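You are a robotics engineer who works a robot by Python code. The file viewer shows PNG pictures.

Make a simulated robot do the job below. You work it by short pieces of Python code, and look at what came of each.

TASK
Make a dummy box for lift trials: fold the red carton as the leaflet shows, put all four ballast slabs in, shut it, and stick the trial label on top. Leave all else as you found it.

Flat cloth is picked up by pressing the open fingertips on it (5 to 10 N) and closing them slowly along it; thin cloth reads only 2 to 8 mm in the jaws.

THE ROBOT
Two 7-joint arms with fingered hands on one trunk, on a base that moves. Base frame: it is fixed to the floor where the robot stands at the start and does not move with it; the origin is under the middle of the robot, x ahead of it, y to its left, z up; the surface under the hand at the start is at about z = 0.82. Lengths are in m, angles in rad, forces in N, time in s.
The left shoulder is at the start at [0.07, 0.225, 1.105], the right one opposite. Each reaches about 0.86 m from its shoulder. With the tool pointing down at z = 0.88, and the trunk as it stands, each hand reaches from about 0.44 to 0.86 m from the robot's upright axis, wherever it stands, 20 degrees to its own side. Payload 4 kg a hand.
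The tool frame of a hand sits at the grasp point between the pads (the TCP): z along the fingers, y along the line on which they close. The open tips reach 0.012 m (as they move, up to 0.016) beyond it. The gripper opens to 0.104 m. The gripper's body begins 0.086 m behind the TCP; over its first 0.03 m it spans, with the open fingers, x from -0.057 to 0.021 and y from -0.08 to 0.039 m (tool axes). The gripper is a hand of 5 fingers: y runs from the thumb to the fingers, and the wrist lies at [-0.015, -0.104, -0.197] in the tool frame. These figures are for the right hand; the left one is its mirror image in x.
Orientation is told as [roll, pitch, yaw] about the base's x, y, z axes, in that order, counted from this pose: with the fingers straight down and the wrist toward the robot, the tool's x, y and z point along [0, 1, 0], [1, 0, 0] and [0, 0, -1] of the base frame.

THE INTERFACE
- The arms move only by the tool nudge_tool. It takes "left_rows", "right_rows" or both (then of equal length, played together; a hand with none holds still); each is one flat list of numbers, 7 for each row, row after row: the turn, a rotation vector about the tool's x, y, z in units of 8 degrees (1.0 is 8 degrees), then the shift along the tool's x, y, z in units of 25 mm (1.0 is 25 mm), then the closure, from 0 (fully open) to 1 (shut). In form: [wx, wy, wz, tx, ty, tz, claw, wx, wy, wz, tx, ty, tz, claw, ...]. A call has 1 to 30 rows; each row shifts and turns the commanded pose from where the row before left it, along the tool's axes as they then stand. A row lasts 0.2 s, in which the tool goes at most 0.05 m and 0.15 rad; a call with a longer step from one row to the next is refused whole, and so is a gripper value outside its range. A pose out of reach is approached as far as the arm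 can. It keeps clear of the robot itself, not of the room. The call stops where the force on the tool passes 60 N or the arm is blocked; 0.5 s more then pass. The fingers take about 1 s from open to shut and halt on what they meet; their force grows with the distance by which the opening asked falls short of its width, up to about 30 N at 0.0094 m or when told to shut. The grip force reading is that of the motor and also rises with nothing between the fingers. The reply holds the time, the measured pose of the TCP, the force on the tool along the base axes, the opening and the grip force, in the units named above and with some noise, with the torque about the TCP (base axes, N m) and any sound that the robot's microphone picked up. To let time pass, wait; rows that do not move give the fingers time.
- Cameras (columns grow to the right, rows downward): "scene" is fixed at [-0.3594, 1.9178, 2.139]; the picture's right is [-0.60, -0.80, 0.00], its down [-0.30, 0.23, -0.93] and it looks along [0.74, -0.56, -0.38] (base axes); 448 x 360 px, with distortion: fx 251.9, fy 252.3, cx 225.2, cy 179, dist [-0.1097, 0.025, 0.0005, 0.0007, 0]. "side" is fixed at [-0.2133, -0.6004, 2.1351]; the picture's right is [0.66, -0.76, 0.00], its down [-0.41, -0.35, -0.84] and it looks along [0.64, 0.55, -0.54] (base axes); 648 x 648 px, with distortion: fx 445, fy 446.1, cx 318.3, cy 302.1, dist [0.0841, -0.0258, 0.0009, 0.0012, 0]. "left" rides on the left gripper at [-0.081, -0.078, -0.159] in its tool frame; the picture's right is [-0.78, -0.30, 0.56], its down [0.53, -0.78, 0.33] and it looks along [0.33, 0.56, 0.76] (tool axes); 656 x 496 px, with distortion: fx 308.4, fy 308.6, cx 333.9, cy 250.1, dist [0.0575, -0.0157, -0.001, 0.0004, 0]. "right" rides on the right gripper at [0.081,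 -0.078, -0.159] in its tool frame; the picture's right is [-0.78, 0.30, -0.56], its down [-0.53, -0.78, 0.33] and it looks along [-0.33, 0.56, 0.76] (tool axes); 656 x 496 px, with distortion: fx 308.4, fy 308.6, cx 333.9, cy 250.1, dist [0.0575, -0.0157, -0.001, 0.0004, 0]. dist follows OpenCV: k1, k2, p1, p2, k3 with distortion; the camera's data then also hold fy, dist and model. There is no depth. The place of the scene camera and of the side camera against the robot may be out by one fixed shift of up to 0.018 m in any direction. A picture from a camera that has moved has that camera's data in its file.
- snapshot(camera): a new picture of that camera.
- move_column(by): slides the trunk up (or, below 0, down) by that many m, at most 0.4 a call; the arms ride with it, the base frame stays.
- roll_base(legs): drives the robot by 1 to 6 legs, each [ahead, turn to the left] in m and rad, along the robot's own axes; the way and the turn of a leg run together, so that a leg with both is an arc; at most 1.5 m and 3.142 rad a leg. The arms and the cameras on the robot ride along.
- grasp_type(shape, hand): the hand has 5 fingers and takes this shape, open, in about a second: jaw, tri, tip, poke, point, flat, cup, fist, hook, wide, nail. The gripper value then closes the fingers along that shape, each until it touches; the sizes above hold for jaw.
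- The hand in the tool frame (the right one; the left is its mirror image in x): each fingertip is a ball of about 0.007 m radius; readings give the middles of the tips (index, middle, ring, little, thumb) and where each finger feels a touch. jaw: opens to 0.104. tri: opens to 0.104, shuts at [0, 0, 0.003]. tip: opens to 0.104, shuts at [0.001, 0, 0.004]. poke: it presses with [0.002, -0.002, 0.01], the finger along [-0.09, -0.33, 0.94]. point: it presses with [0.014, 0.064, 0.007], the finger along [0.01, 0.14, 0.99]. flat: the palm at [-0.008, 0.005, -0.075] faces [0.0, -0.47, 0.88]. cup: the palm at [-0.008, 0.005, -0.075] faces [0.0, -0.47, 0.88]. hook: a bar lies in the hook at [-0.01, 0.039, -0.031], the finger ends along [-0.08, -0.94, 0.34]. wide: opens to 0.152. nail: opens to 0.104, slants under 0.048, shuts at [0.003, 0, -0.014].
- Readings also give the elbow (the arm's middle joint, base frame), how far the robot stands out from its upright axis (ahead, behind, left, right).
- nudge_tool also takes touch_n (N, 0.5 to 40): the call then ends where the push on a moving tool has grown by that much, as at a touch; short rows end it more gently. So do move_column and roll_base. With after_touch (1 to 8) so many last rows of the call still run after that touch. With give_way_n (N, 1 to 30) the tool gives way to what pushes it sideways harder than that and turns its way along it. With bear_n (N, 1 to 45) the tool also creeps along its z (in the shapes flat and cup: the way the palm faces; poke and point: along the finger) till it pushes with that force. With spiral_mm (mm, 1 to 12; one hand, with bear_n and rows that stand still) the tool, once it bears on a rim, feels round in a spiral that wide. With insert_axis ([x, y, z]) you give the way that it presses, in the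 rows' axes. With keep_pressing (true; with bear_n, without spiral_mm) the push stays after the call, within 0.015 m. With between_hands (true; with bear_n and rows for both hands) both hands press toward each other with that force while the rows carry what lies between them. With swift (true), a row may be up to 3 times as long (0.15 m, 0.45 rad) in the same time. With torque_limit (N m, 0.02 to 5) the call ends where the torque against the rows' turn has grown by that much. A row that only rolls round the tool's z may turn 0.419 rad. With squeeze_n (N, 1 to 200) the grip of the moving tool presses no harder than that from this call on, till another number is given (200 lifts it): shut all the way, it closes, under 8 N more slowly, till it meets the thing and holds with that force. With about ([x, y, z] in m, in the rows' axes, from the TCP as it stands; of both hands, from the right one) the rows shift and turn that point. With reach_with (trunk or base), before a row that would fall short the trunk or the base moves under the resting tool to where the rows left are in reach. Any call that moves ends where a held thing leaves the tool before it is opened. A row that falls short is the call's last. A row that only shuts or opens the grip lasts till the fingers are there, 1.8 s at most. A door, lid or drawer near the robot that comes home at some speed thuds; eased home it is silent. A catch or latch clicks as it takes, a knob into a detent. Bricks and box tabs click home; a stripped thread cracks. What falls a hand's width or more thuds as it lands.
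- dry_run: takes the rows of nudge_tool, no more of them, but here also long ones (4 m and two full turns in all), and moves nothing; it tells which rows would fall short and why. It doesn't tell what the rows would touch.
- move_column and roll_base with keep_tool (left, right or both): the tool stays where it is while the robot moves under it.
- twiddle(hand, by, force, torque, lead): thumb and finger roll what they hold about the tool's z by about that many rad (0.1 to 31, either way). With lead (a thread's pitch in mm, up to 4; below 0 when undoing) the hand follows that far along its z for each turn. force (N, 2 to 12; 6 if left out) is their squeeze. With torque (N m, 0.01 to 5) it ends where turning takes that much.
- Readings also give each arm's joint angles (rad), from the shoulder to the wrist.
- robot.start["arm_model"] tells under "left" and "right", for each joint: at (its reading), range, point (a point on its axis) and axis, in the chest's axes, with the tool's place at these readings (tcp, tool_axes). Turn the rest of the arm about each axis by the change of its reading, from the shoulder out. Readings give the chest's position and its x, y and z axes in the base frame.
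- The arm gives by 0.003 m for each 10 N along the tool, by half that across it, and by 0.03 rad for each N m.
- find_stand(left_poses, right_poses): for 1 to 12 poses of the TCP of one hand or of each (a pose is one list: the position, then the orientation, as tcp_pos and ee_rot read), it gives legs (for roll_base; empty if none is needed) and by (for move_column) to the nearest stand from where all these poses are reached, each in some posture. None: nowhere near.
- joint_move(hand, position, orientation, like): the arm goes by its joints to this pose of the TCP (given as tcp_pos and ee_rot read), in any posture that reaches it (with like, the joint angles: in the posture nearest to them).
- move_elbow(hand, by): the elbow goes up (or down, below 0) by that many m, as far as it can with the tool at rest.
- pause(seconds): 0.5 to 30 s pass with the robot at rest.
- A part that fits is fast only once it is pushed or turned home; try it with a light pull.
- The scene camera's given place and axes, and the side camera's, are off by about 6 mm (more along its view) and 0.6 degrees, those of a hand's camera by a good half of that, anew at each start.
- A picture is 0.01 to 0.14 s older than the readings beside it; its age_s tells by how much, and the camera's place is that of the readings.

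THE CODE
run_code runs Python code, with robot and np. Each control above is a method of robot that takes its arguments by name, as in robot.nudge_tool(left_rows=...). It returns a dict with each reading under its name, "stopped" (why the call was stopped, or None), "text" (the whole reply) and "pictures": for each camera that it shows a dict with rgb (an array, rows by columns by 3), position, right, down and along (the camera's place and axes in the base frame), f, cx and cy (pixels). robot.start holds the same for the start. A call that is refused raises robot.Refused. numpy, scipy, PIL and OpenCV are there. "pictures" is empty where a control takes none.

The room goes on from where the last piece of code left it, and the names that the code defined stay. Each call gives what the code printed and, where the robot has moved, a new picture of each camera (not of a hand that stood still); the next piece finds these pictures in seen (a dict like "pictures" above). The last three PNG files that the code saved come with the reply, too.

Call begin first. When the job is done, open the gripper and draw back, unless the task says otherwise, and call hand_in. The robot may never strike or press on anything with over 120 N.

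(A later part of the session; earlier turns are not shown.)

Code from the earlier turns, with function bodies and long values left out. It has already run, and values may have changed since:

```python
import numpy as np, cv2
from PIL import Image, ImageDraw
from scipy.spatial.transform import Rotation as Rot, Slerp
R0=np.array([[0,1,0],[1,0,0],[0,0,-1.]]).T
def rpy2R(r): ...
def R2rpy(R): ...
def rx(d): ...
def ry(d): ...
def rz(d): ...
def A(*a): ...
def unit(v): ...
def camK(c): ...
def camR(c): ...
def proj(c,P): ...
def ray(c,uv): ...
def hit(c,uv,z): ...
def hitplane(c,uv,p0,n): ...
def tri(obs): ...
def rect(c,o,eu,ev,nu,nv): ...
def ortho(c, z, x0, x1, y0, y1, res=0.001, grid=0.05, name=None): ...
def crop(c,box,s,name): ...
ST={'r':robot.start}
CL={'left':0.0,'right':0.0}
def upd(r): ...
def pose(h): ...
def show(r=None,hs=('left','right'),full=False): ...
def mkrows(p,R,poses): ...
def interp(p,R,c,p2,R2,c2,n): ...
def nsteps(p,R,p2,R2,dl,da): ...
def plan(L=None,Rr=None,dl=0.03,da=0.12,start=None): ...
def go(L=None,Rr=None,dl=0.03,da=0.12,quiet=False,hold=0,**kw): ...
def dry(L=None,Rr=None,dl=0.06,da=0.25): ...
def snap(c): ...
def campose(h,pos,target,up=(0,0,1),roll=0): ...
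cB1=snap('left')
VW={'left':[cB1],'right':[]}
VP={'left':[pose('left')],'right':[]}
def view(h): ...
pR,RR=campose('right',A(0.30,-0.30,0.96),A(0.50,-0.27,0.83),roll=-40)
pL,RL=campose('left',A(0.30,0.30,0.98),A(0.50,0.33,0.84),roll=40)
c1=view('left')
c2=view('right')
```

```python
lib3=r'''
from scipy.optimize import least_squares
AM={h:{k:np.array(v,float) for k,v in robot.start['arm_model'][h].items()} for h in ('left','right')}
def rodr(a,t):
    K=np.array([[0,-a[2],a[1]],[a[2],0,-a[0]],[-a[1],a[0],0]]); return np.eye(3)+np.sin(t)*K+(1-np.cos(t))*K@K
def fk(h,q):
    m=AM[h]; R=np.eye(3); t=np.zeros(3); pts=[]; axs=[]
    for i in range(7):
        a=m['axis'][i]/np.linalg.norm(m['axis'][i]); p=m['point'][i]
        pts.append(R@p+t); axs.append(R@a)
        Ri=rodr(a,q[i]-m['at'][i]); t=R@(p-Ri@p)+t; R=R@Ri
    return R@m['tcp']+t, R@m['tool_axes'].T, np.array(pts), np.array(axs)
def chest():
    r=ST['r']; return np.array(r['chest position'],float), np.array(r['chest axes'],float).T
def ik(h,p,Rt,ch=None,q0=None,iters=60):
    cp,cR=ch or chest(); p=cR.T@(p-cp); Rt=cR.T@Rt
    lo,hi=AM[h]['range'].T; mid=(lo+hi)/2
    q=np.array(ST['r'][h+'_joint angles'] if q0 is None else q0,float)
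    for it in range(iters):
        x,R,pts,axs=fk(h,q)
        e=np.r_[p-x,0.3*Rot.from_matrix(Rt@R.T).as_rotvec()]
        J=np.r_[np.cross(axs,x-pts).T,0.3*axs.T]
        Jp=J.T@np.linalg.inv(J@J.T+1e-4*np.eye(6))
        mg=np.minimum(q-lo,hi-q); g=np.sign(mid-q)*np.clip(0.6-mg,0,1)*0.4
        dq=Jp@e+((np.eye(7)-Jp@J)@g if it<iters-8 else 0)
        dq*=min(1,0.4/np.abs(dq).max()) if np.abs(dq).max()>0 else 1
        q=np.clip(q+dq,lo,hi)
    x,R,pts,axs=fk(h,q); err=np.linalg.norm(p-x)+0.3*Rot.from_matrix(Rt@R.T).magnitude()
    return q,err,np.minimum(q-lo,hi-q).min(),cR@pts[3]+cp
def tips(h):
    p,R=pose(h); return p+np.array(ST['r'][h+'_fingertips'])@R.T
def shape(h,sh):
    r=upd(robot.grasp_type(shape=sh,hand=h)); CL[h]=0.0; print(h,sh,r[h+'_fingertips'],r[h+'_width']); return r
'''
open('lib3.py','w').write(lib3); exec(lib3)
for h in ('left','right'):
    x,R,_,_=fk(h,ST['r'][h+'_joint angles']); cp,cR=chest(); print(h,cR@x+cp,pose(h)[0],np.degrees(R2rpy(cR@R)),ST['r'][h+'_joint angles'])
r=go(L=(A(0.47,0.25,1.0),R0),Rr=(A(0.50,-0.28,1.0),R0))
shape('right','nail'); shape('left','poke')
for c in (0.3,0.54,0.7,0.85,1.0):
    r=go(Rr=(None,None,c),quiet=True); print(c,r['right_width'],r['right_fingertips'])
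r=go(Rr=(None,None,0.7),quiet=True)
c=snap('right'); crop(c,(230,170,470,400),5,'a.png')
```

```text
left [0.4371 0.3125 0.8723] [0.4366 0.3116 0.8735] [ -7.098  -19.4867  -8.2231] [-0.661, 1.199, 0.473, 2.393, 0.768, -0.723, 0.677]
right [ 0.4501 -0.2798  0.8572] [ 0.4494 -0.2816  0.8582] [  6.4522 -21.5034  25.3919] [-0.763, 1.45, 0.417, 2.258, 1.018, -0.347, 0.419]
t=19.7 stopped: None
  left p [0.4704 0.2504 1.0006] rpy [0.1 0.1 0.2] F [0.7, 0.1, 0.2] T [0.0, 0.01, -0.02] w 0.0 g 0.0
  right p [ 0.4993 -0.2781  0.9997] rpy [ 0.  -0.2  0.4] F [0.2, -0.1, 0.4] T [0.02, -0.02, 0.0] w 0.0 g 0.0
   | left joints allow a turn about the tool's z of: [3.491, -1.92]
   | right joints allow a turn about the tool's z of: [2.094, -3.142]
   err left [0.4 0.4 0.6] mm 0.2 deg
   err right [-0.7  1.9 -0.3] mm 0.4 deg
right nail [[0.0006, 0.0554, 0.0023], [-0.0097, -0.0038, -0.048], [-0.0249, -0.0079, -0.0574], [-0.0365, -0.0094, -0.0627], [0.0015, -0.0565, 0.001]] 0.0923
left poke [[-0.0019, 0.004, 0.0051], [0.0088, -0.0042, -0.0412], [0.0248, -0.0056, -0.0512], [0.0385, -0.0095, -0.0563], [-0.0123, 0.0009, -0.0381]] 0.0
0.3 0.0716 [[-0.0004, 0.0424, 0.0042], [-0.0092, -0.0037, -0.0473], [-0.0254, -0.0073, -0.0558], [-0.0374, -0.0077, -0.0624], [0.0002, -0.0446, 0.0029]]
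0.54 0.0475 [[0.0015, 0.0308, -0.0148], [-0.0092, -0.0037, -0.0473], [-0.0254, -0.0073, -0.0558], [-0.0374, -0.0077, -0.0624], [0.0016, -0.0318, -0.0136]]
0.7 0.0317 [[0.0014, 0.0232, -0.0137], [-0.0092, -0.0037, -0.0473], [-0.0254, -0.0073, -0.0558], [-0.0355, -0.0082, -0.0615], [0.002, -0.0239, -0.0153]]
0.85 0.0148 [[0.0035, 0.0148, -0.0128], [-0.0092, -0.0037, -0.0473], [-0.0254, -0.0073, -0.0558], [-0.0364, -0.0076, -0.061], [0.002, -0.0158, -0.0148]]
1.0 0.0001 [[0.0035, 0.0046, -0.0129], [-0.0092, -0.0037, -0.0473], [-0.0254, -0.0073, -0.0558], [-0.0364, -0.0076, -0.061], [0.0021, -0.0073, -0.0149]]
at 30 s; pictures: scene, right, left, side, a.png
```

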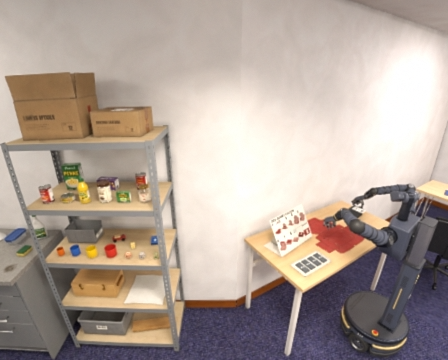

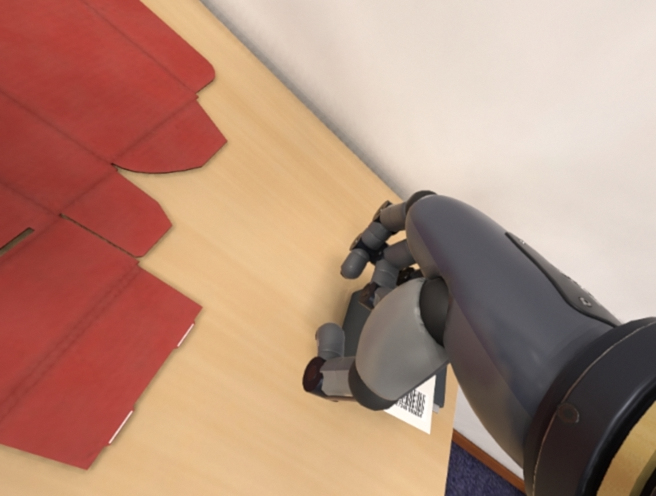

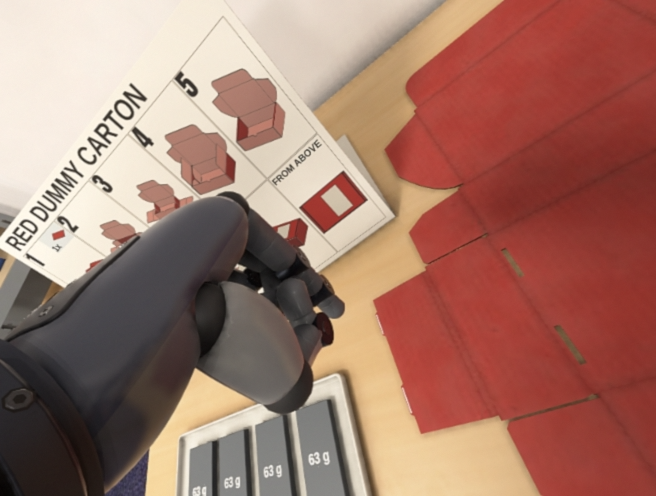

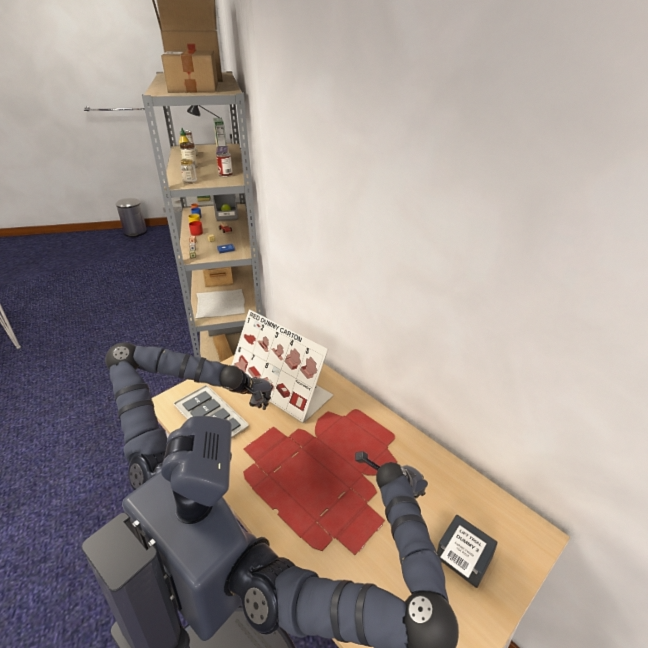

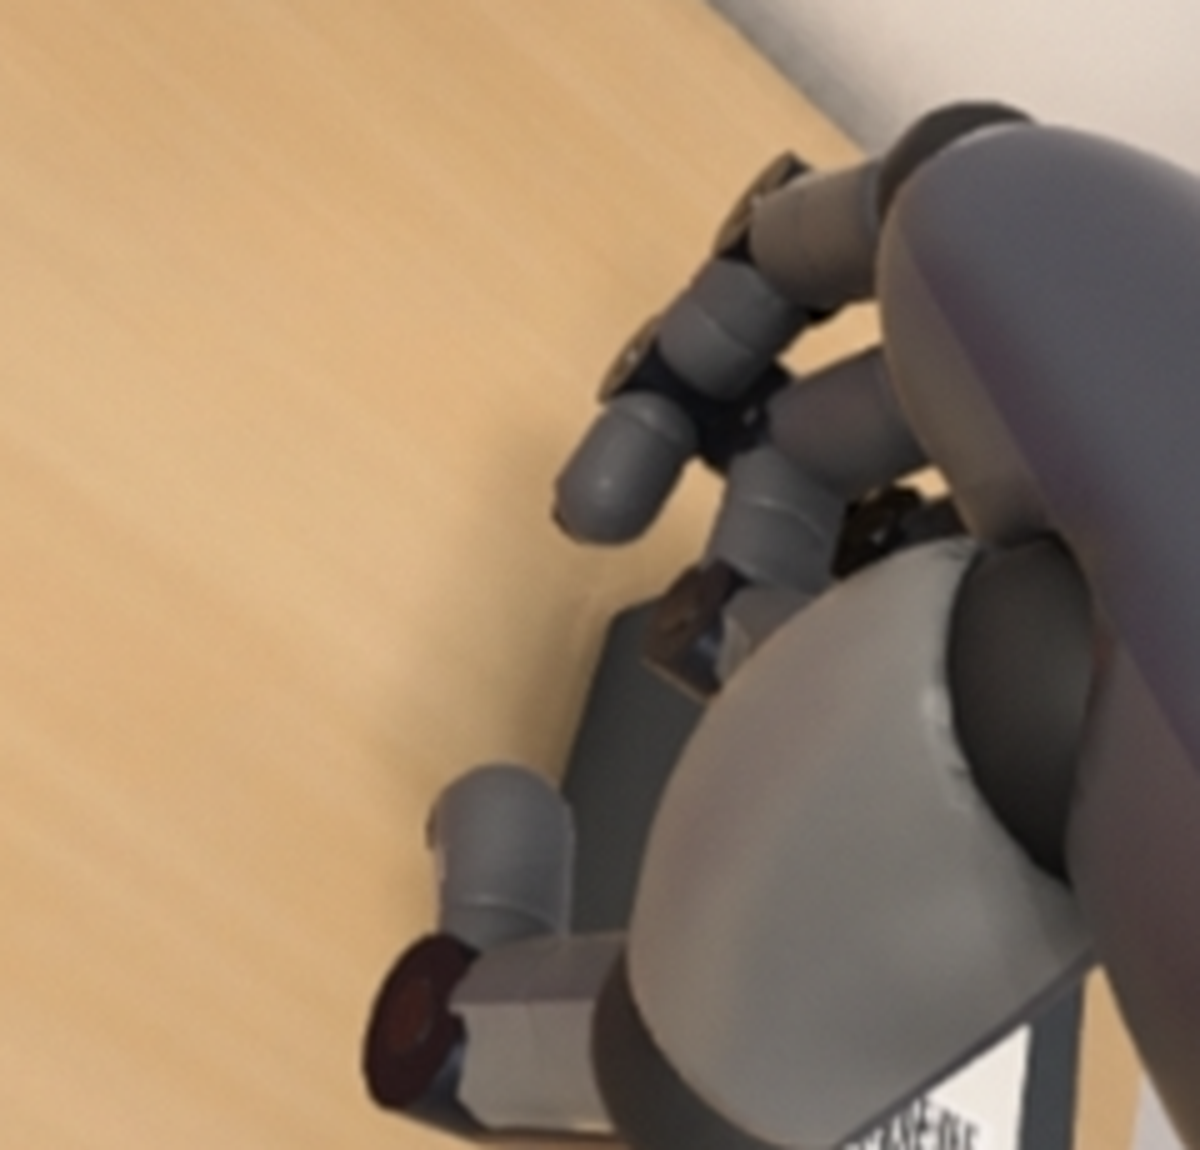

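```python
import time
t0=time.time()
tests=[('right',A(0.33,0.0,0.82),0),('right',A(0.33,0.0,0.82),30),('right',A(0.46,0.0,0.88),0),('right',A(0.46,-0.22,0.82),90),('right',A(0.46,-0.22,0.82),-90),('right',A(0.46,-0.08,0.88),90),('right',A(0.46,0.0,0.83),60),('right',A(0.68,-0.13,0.82),90),('right',A(0.8,0.0,0.82),0),
('left',A(0.46,0.06,0.83),-60),('left',A(0.46,0.06,0.83),-90),('left',A(0.46,0.29,0.82),-90),('left',A(0.46,0.15,0.88),-90),('left',A(0.42,0.6,0.84),0),('left',A(0.33,0.06,0.82),0)]
seeds=[A(0.3,0.9,0.5,1.7,0.8,-1.5,0.5),A(1.0,0.3,-0.3,1.4,0.4,-1.7,0.7),A(0,1.2,1.2,1.8,1.3,-1.5,-0.5),A(0.5,1.2,1.2,1.3,1.0,-1.5,1.5)]
def best(h,p,R,ch):
    o=[ik(h,p,R,ch,q0,40) for q0 in seeds[:2]]
    o=[x for x in o if x[1]<0.003]
    return max([x[2] for x in o]) if o else -1
for bx in (0,-0.1,-0.18):
  for dz in (0,0.12,0.24):
    ch=(A(bx,0.03,1.105+dz),np.eye(3))
    print(bx,dz,' '.join('%5.2f'%best(h,p,rz(y)@R0,ch) for h,p,y in tests))
print(time.time()-t0)
```

```text
0 0  0.06  0.00  0.36  0.57  0.00  0.58  0.48  0.42 -1.00  0.48  0.59  0.57  0.58  0.61  0.06
0 0.12  0.28  0.23  0.28  0.59  0.10  0.59  0.65 -1.00 -1.00  0.65  0.61  0.59  0.59  0.83  0.28
0 0.24  0.61  0.57  0.62  0.69  0.26  0.70  0.74 -1.00 -1.00  0.74  0.70  0.68  0.69  1.01  0.61
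-0.1 0  0.10  0.28  0.41  0.54  0.04  0.57  0.60 -1.00 -1.00  0.60  0.59  0.54  0.57  0.69  0.10
-0.1 0.12  0.45  0.48  0.45  0.56  0.10  0.59  0.67 -1.00 -1.00  0.67  0.62  0.56  0.58  0.98  0.45
-0.1 0.24  0.61  0.71  0.58  0.65  0.34  0.68  0.61 -1.00 -1.00  0.61  0.54  0.63  0.67  0.93  0.61
-0.18 0  0.30  0.55  0.47  0.47  0.00  0.53  0.62 -1.00 -1.00  0.61  0.57  0.46  0.53  0.75  0.30
-0.18 0.12  0.52  0.68  0.56  0.38  0.21  0.57  0.58 -1.00 -1.00  0.58  0.47  0.34  0.57  0.91  0.52
-0.18 0.24  0.58  0.64  0.52 -1.00 -1.00  0.09  0.45 -1.00 -1.00  0.45 -1.00 -1.00  0.09  0.33  0.58
5.077929973602295
at 30 s; pictures: none, as the robot has not moved
```

```python
r=upd(robot.move_column(by=0.2)); show(r)
RL=rz(-60)@R0
r=go(L=[(A(0.30,0.17,0.95),RL),(A(0.285,0.16,0.86),RL)],Rr=[(A(0.45,-0.30,1.05),R0)])
def probe(h,d=0.04,f=2.0,dirv=(0,0,-1),step=0.002,quiet=True):
    p,R=pose(h); a={'L' if h=='left' else 'Rr':(p+unit(dirv)*d,R)}
    r=go(**a,dl=step,touch_n=f,quiet=quiet); return r
print(tips('left'))
```

```text
t=33.5 stopped: None
  left p [0.4708 0.25   1.1983] rpy [0.1 0.1 0.1] F [-0.2, 0.8, 0.3] T [-0.03, -0.01, -0.01] w 0.0 g 0.0
  right p [ 0.5    -0.2778  1.2006] rpy [-0.1 -0.2  0.4] F [-0.1, -0.6, 0.2] T [0.02, 0.01, 0.0] w 0.0311 g 0.0
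t=36.4 stopped: None
  left p [0.2953 0.1661 0.9333] rpy [ -0.1  -0.1 -60. ] F [-0.6, -0.2, -0.2] T [-0.01, -0.05, -0.02] w 0.0 g 0.0
  right p [ 0.4488 -0.3002  1.0484] rpy [ 0.3  0.3 -0.1] F [-0.9, -0.3, -0.1] T [0.01, 0.02, -0.01] w 0.0312 g 0.0
   | left hand out of reach, approached as far as the arm can: row 12 (row 12: joint 1 at its end (1 is at the shoulder); short by 0.006 m and 0.0 rad)
   | left joints allow a turn about the tool's z of: [0.524, 0.0]
   | right joints allow a turn about the tool's z of: [1.92, -0.524]
   err left [10.3  6.1 73.3] mm 0.2 deg
   err right [-1.2 -0.2 -1.6] mm 0.4 deg
[[0.2939 0.1648 0.9299]
 [0.301  0.1744 0.9807]
 [0.3128 0.1843 0.9879]
 [0.3234 0.1922 0.9952]
 [0.2892 0.1653 0.9747]]
at 36 s; pictures: scene, right, left, side
```

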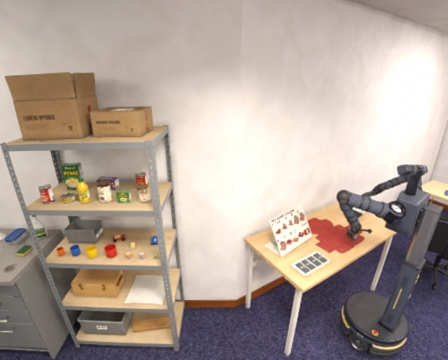

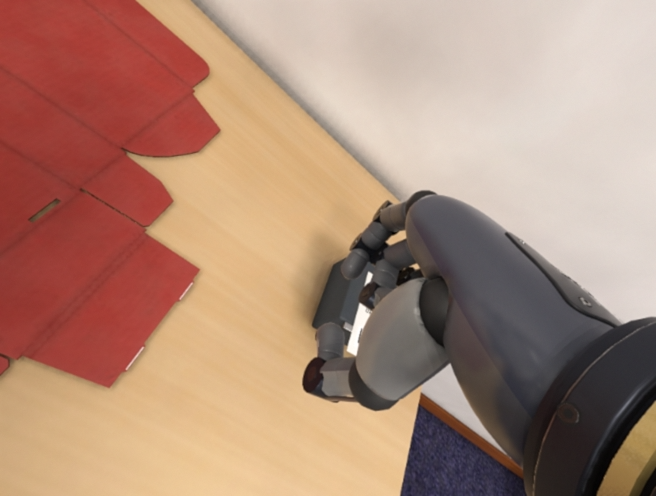

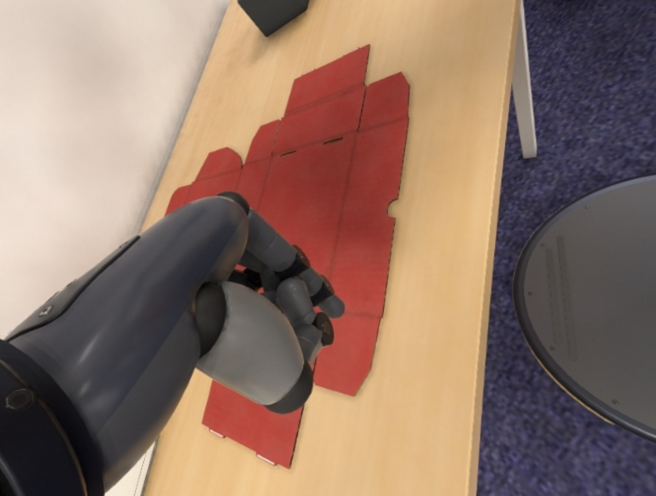

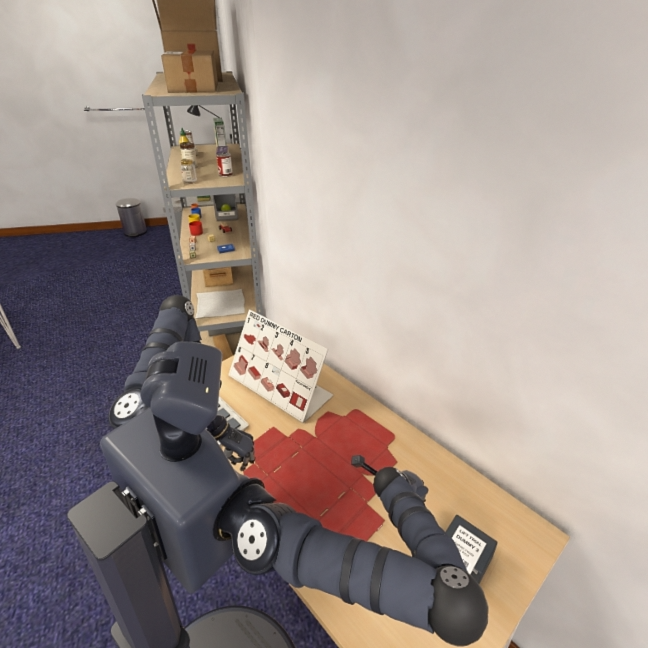

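```python
def jq():
    r=ST['r']
    for h in ('left','right'): print(h,r[h+'_joint angles'],'elbow',r[h+'_elbow'])
    print('chest',r['chest position'],r['robot x, y, heading'])
jq()
r=upd(robot.move_elbow(hand='left',by=-0.15)); show(r,('left',))
r=upd(robot.move_elbow(hand='right',by=-0.15)); show(r,('right',))
jq()
```

```text
left [-1.164, 2.498, 0.127, 2.436, -0.553, -0.567, 2.016] elbow [0.3208, 0.4214, 1.391]
right [-0.813, 1.885, 0.496, 2.309, 0.826, -0.885, 1.312] elbow [0.1629, -0.5348, 1.3686]
chest [0.0013, -0.0009, 1.304] [0.0014, 0.0011, -0.002]
t=36.9 stopped: None
  left p [0.2971 0.1662 0.9343] rpy [ -0.2   0.1 -60.1] F [0.2, -0.7, -0.6] T [-0.01, -0.03, -0.02] w 0.0 g 0.1
   | left hand out of reach, approached as far as the arm can: row 1
t=38.2 stopped: None
  right p [ 0.4497 -0.3011  1.0511] rpy [ 0.3  0.3 -0.1] F [0.6, 0.6, -0.4] T [0.0, 0.02, 0.0] w 0.0312 g 0.0
   | right hand out of reach, approached as far as the arm can: row 1
left [-1.148, 2.499, 0.122, 2.445, -0.55, -0.564, 2.018] elbow [0.3211, 0.421, 1.3927]
right [-1.112, 1.782, 0.862, 2.313, 0.855, -0.991, 1.19] elbow [0.1514, -0.5437, 1.3265]
chest [-0.0001, -0.0004, 1.3031] [0.0014, 0.0011, -0.002]
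at 38 s; pictures: scene, side
```

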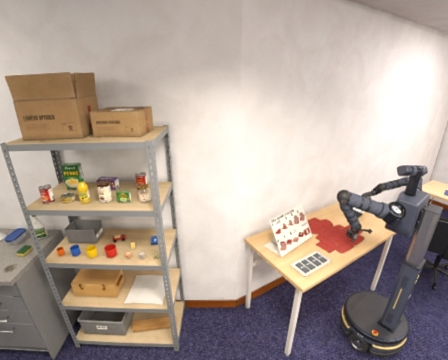

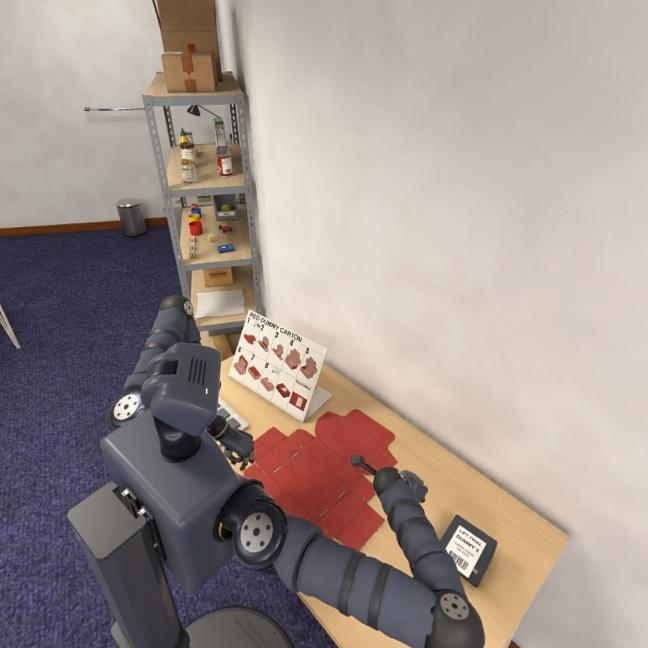

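```python
def postures(h,p,R,ch=None,n=24,seed=0):
    rng=np.random.default_rng(seed); out=[]
    for i in range(n):
        q0=A(rng.uniform(-0.5,1.5),rng.uniform(0,1.3),rng.uniform(-1,1.5),rng.uniform(1,2.2),rng.uniform(-1,1.5),rng.uniform(-1.8,-0.3),rng.uniform(-1,1.5))
        q,e,m,el=ik(h,p,R,ch,q0,25)
        if e<0.003 and q[1]<1.5: out.append((q,m,el))
    out.sort(key=lambda x:x[2][2]); return out
r=go(L=[(A(0.42,0.24,1.03),rz(-40)@R0)]); jq()
for h,p,R in (('left',A(0.48,0.26,1.03),rz(-30)@R0),('right',A(0.48,-0.28,1.03),rz(20)@R0)):
    for q,m,el in postures(h,p,R,n=10): print(h,q,round(m,2),el)
```

```text
t=39.8 stopped: None
  left p [0.419  0.2405 1.0294] rpy [  0.   -0.2 -39.8] F [-0.7, 0.3, 0.2] T [-0.01, 0.01, 0.0] w 0.0 g 0.1
   | left joints allow a turn about the tool's z of: [2.443, -1.92]
   err left [-1.   0.5 -0.6] mm 0.2 deg
left [-0.646, 2.393, 0.01, 2.279, -0.209, -0.159, 2.086] elbow [0.2318, 0.4488, 1.4831]
right [-1.112, 1.782, 0.859, 2.311, 0.853, -0.99, 1.194] elbow [0.1515, -0.5444, 1.3286]
chest [-0.0001, -0.0004, 1.3036] [0.0014, 0.0011, -0.002]
left [ 0.3414  0.068   0.3009  2.1104  0.4616 -1.9539 -0.5527] 0.05 [0.1978 0.2532 1.0001]
left [ 0.2772  0.3599  0.1236  2.1104  0.7031 -1.7789 -0.2771] 0.23 [0.1731 0.3434 1.0128]
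left [ 0.2675  0.4519  0.0688  2.1104  0.7652 -1.7134 -0.2034] 0.29 [0.1673 0.3702 1.0231]
left [ 0.2729  0.7167 -0.1035  2.1104  0.9143 -1.504  -0.0164] 0.4 [0.1563 0.4401 1.0681]
left [ 0.276   0.7372 -0.1186  2.1104  0.9242 -1.4867 -0.0032] 0.4 [0.1559 0.445  1.0724]
left [ 0.2773  0.7455 -0.1248  2.1104  0.9282 -1.4796  0.0022] 0.4 [0.1557 0.4469 1.0742]
left [ 0.2794  0.757  -0.1336  2.1104  0.9337 -1.4698  0.0095] 0.4 [0.1554 0.4496 1.0767]
left [ 0.7895  1.24   -0.9334  2.1104  1.121  -0.9718  0.3238] 0.4 [0.165  0.5318 1.2259]
right [ 0.3455  0.0025  0.3651  2.1404  0.3144 -1.9445 -0.5315] 0.06 [ 0.1991 -0.2332  0.9996]
right [ 0.2626  0.291   0.1911  2.1404  0.5606 -1.809  -0.2302] 0.2 [ 0.1705 -0.3235  1.0046]
right [ 0.2511  0.3534  0.1557  2.1404  0.6054 -1.7722 -0.1728] 0.23 [ 0.1656 -0.3423  1.0098]
right [ 0.4701 -0.2485  0.5539  2.1403  0.0463 -1.998  -0.8477] 0.01 [ 0.231  -0.1543  1.024 ]
right [ 0.2287  0.6793 -0.0361  2.1405  0.7978 -1.548   0.0915] 0.37 [ 0.1476 -0.4319  1.0578]
right [ 0.2317  0.7244 -0.0658  2.1405  0.8195 -1.5135  0.1245] 0.37 [ 0.1462 -0.4428  1.0669]
right [ 0.2326  0.7338 -0.0721  2.1405  0.8239 -1.5062  0.1313] 0.37 [ 0.1459 -0.4451  1.0689]
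right [ 0.2339  0.7461 -0.0807  2.1405  0.8296 -1.4965  0.1402] 0.37 [ 0.1456 -0.448   1.0716]
right [ 0.7285  1.2692 -0.8803  2.1406  1.0074 -1.0077  0.5247] 0.37 [ 0.1543 -0.5356  1.228 ]
at 40 s; pictures: scene, left, side
```

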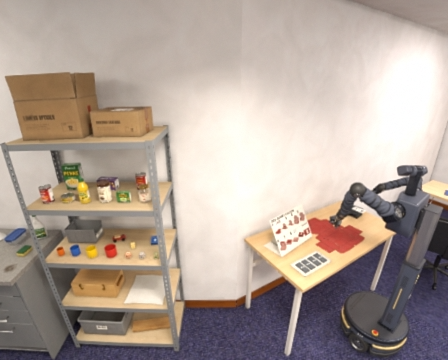

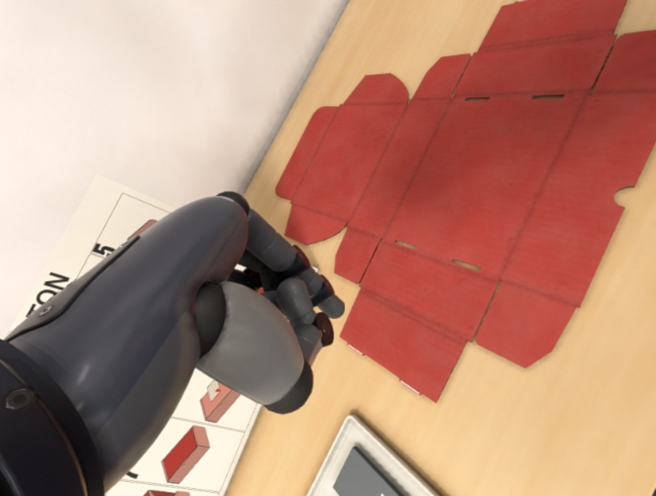

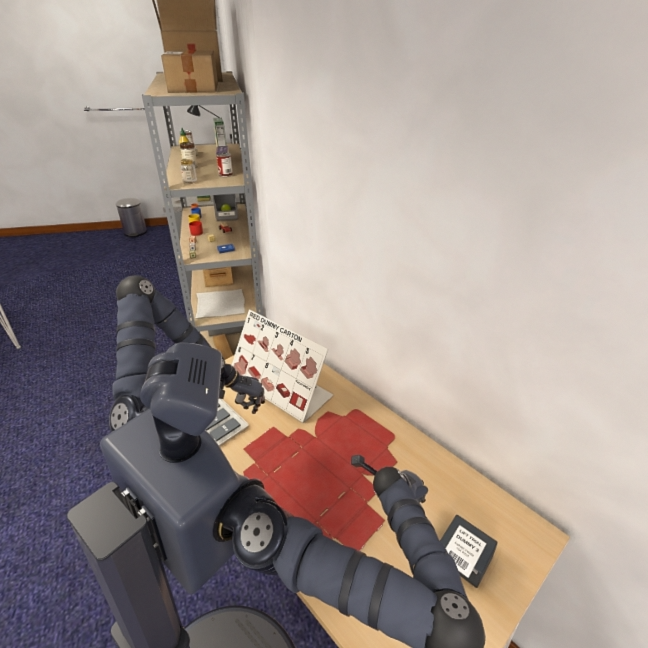

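```python
r=upd(robot.roll_base(legs=[[-0.08,0]])); show(r); jq()
def jpath(h,q1):
    q0=np.array(ST['r'][h+'_joint angles']); cp,cR=chest()
    return np.array([cR@fk(h,q0+(q1-q0)*t)[0]+cp for t in np.linspace(0,1,7)])
tg={}
for h,p,R in (('left',A(0.42,0.26,1.03),rz(-30)@R0),('right',A(0.42,-0.28,1.03),rz(20)@R0)):
    q,e,m,el=ik(h,p,R,None,A(0.25,0.7,-0.1,2.1,0.85,-1.5,0.0),20); tg[h]=(p,R,q); print(h,q,e,m,el); print(jpath(h,q))
```

```text
t=41.4 stopped: None
  left p [0.3406 0.2415 1.0304] rpy [  0.   -0.1 -40.2] F [0.5, 0.0, 0.2] T [0.0, 0.04, 0.01] w 0.0 g 0.0
  right p [ 0.3703 -0.3004  1.0499] rpy [ 0.3  0.3 -0.2] F [-0.4, 0.1, -0.5] T [-0.04, -0.02, 0.01] w 0.0312 g 0.1
left [-0.646, 2.393, 0.009, 2.281, -0.209, -0.161, 2.084] elbow [0.1518, 0.4519, 1.4841]
right [-1.112, 1.782, 0.859, 2.313, 0.852, -0.99, 1.194] elbow [0.0725, -0.5417, 1.3281]
chest [-0.0786, -0.0002, 1.3022] [-0.08, -0.0016, 0.001]
left [ 0.3526  0.7723 -0.1986  2.047   0.9462 -1.4413  0.0129] 2.450096101132376e-16 0.4662849573101253 [0.0923 0.4524 1.0843]
[[0.3405 0.2415 1.0285]
 [0.416  0.3062 1.0798]
 [0.446  0.3812 1.1072]
 [0.4443 0.4292 1.0961]
 [0.4336 0.4234 1.0598]
 [0.4266 0.3605 1.0291]
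 [0.42   0.26   1.03  ]]
right [ 0.3124  0.7842 -0.1638  2.0767  0.8511 -1.4519  0.1622] 3.0410602122926297e-16 0.43657192929984534 [ 0.082  -0.4558  1.0838]
[[ 0.3692 -0.3001  1.049 ]
 [ 0.3688 -0.3752  1.0607]
 [ 0.359  -0.42    1.0573]
 [ 0.3544 -0.43    1.0414]
 [ 0.3641 -0.4061  1.0235]
 [ 0.3884 -0.3534  1.0166]
 [ 0.42   -0.28    1.03  ]]
at 41 s; pictures: scene, right, left, side
```

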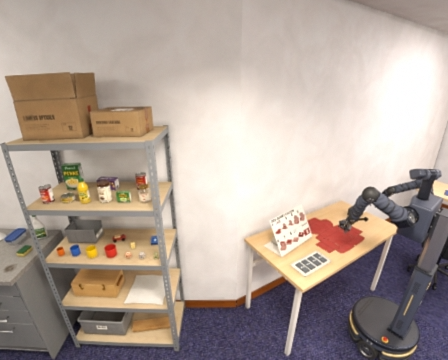

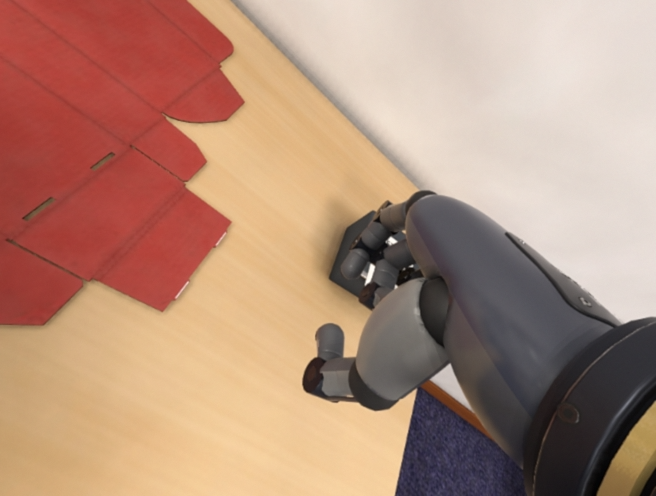

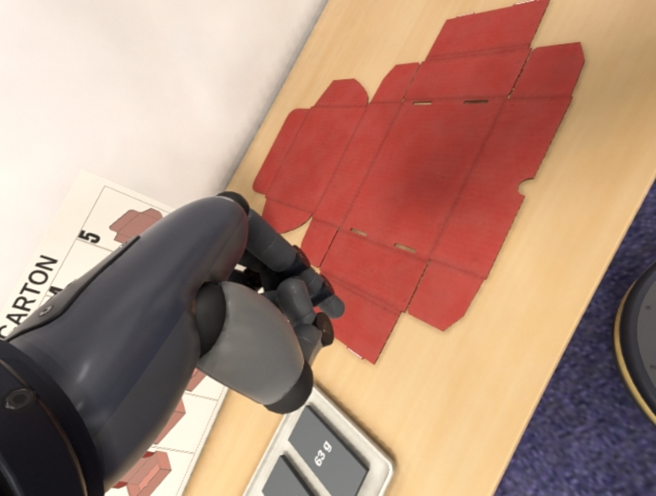

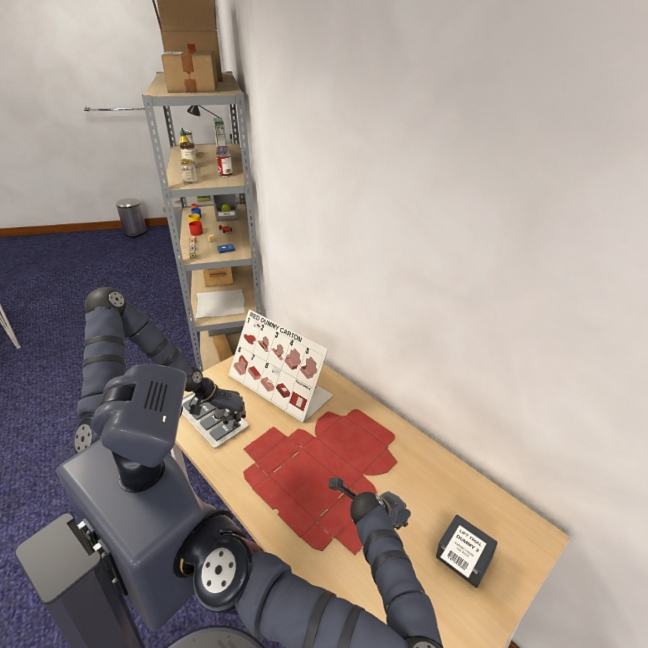

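```python
for h in ('left','right'):
    p,R,q=tg[h]
    try:
        r=upd(robot.joint_move(hand=h,position=list(p),orientation=list(R2rpy(R)),like=list(q))); show(r,(h,))
    except robot.Refused as e: print(h,e)
jq()
```

```text
t=45.0 stopped: None
  left p [0.4211 0.2606 1.0294] rpy [  0.2  -0.1 -30.1] F [-0.7, -0.5, -0.1] T [-0.02, -0.02, 0.0] w 0.0 g 0.1
t=48.3 stopped: None
  right p [ 0.4212 -0.28    1.0312] rpy [-0.1  0.  19.8] F [0.0, 0.3, 0.8] T [-0.02, -0.01, 0.03] w 0.0312 g 0.0
left [0.354, 0.785, -0.213, 2.044, 0.949, -1.422, 0.019] elbow [0.0905, 0.4538, 1.0863]
right [0.318, 0.798, -0.183, 2.073, 0.85, -1.436, 0.178] elbow [0.0816, -0.4615, 1.0887]
chest [-0.0796, -0.0002, 1.3033] [-0.0799, -0.0016, 0.001]
at 48 s; pictures: scene, right, left, side
```

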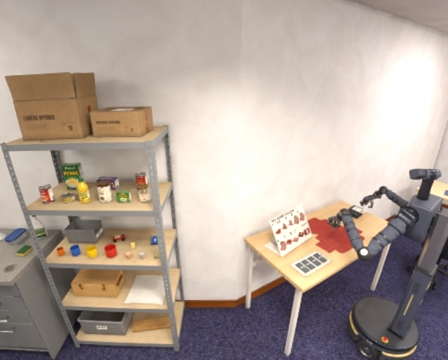

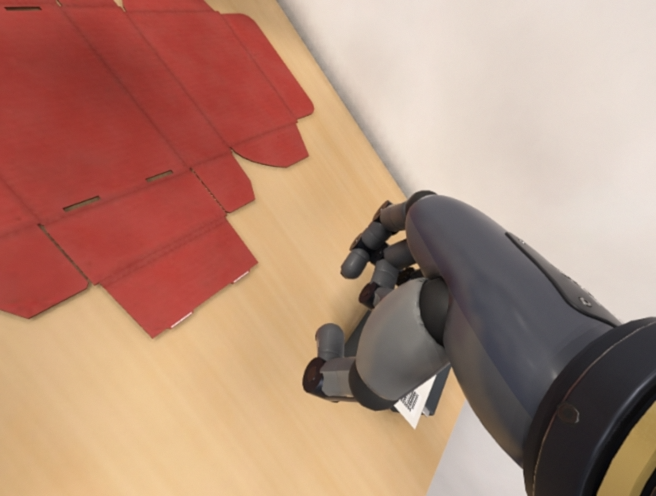

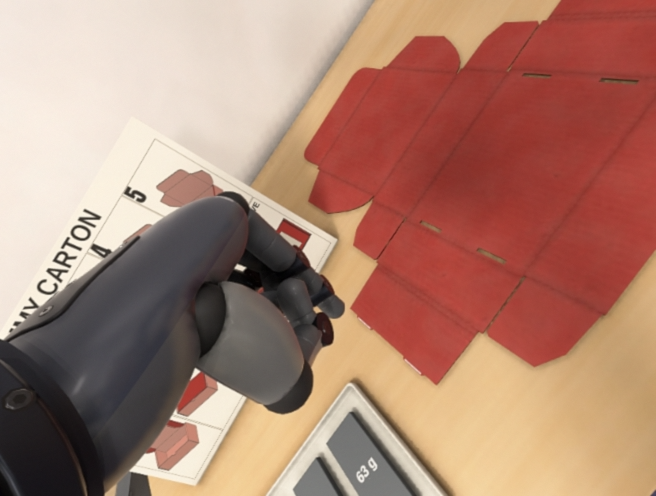

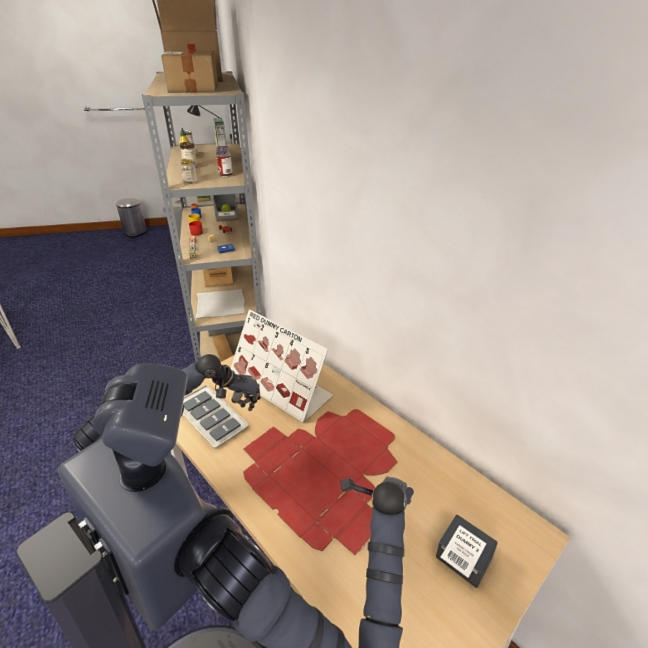

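```python
view('left'); view('right')
RL=rz(-50)@R0
r=go(L=[(A(0.35,0.27,0.90),RL),(A(0.35,0.275,0.85),RL)],quiet=True)
r=probe('left',0.04,2.0); show(r,('left',)); print(tips('left')[0])
r=upd(robot.pause(seconds=0.6)); show(r,('left',)); print(tips('left')[0])
r=go(L=[(A(0.35,0.275,0.88),RL),(A(0.46,0.09,0.88),RL),(A(0.46,0.09,0.845),RL)],quiet=True)
r=probe('left',0.03,2.0); show(r,('left',)); print(tips('left')[0])
r=upd(robot.pause(seconds=0.6)); show(r,('left',)); print(tips('left')[0]); jq()
```

```text
t=53.2 stopped: stopped in row 12 (left hand): the force on the tool changed by as much as was asked; the commanded pose now lies on the row's line, as far along as the tool got
  left p [0.348  0.2729 0.8317] rpy [ -0.2  -0.1 -49.8] F [-0.5, 0.7, 2.2] T [0.01, -0.01, -0.03] w 0.0 g 0.1
   | left_touch: [[-0.005, 0.0056, 0.0105], -, -, -, -]
   | left joints allow a turn about the tool's z of: [2.967, -1.92]
   | stopped in row 12 (left hand): the force on the tool changed by as much as was asked; the commanded pose now lies on the row's line, as far along as the tool got
[0.3474 0.2697 0.8292]
t=53.8 stopped: None
  left p [0.3476 0.2733 0.8313] rpy [ -0.2  -0.1 -49.8] F [0.2, 0.4, 1.2] T [-0.05, 0.03, 0.04] w 0.0 g 0.1
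   | left_mean force: [-0.16, -0.6, 1.31]
   | right_mean force: [-0.05, 0.26, -0.08]
[0.3466 0.2714 0.8292]
t=58.7 stopped: stopped in row 7 (left hand): the force on the tool changed by as much as was asked; the commanded pose now lies on the row's line, as far along as the tool got
  left p [0.4599 0.0897 0.8335] rpy [ -0.2  -0.1 -50.3] F [-0.9, 0.8, 0.3] T [-0.03, -0.01, -0.03] w 0.0 g 0.0
   | left_touch: [[-0.0051, 0.0039, 0.0112], -, -, -, -]
   | left joints allow a turn about the tool's z of: [1.745, -1.396]
   | stopped in row 7 (left hand): the force on the tool changed by as much as was asked; the commanded pose now lies on the row's line, as far along as the tool got
[0.46   0.0866 0.8308]
t=59.3 stopped: None
  left p [0.4599 0.0899 0.8335] rpy [ -0.2  -0.1 -50.3] F [0.4, -0.6, 1.7] T [-0.01, 0.0, -0.03] w 0.0 g 0.1
   | left_mean force: [0.02, 0.22, 1.68]
   | left_touch: [[-0.0048, 0.0041, 0.0114], -, -, -, -]
   | right_mean force: [-0.08, -0.11, 0.05]
[0.46   0.0868 0.8308]
left [0.41, 0.344, -0.586, 1.489, 0.749, -1.059, -0.414] elbow [0.1278, 0.3227, 1.0217]
right [0.316, 0.799, -0.182, 2.075, 0.852, -1.435, 0.178] elbow [0.0816, -0.4566, 1.0885]
chest [-0.0795, -0.0002, 1.3032] [-0.0799, -0.0016, 0.001]
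at 59 s; pictures: scene, left, side
```

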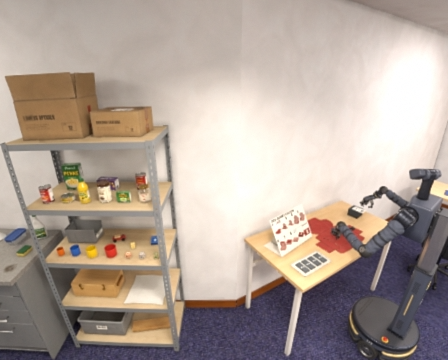

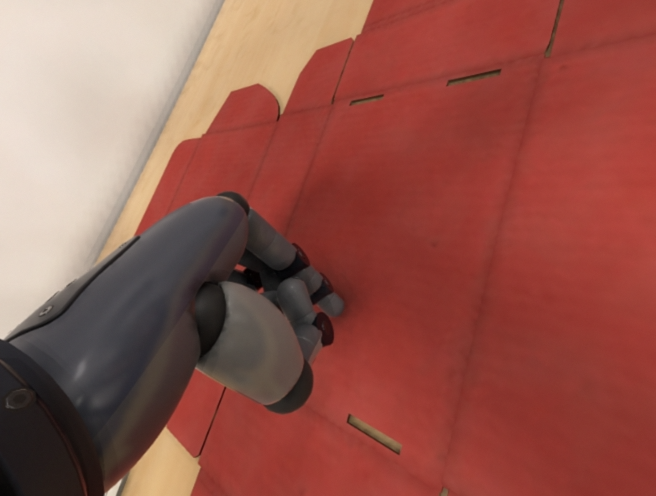

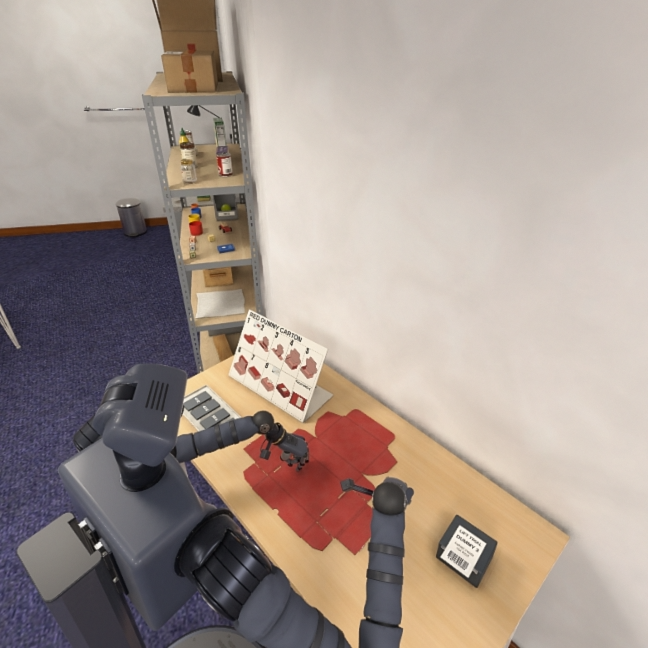

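```python
ZT=0.821; ZC=0.8228
view('left')
BOX={'c':A(0.4545,0.0345,ZC),'yaw':-3.0}
def B(u,v,w=0.0): return BOX['c']+rz(BOX['yaw'])@A(u,v,w)
def Binv(P): return (np.asarray(P)-BOX['c'])@rz(BOX['yaw'])
def orthoB(c,u0,u1,v0,v1,w=0,res=0.0004,grid=0.02,name=None):
    Rb=rz(BOX['yaw']); nu=int((v1-v0)/res); nv=int((u1-u0)/res)
    im=Image.fromarray(rect(c,B(u1,v1,w),-Rb[:,1]*res,-Rb[:,0]*res,nu,nv))
    d=ImageDraw.Draw(im,'RGBA')
    for x in np.arange(np.ceil(u0/grid)*grid,u1,grid):
        v=(u1-x)/res; d.line([(0,v),(nu,v)],fill=(0,255,255,45)); d.text((2,v-11),'%d'%round(x*1000),fill=(0,0,255,255))
    for y in np.arange(np.ceil(v0/grid)*grid,v1,grid):
        u=(v1-y)/res; d.line([(u,0),(u,nv)],fill=(0,255,255,45)); d.text((u+2,2),'%d'%round(y*1000),fill=(0,0,255,255))
    if name: im.save(name)
    return im
orthoB(VW['left'][1],-0.16,0.38,-0.28,0.28,name='a.png')
orthoB(VW['right'][0],-0.16,0.38,-0.28,0.28,name='b.png')
orthoB(VW['left'][3],-0.16,0.38,-0.28,0.28,name='c.png')
```

```text
at 59 s; pictures: a.png, b.png, c.png
```

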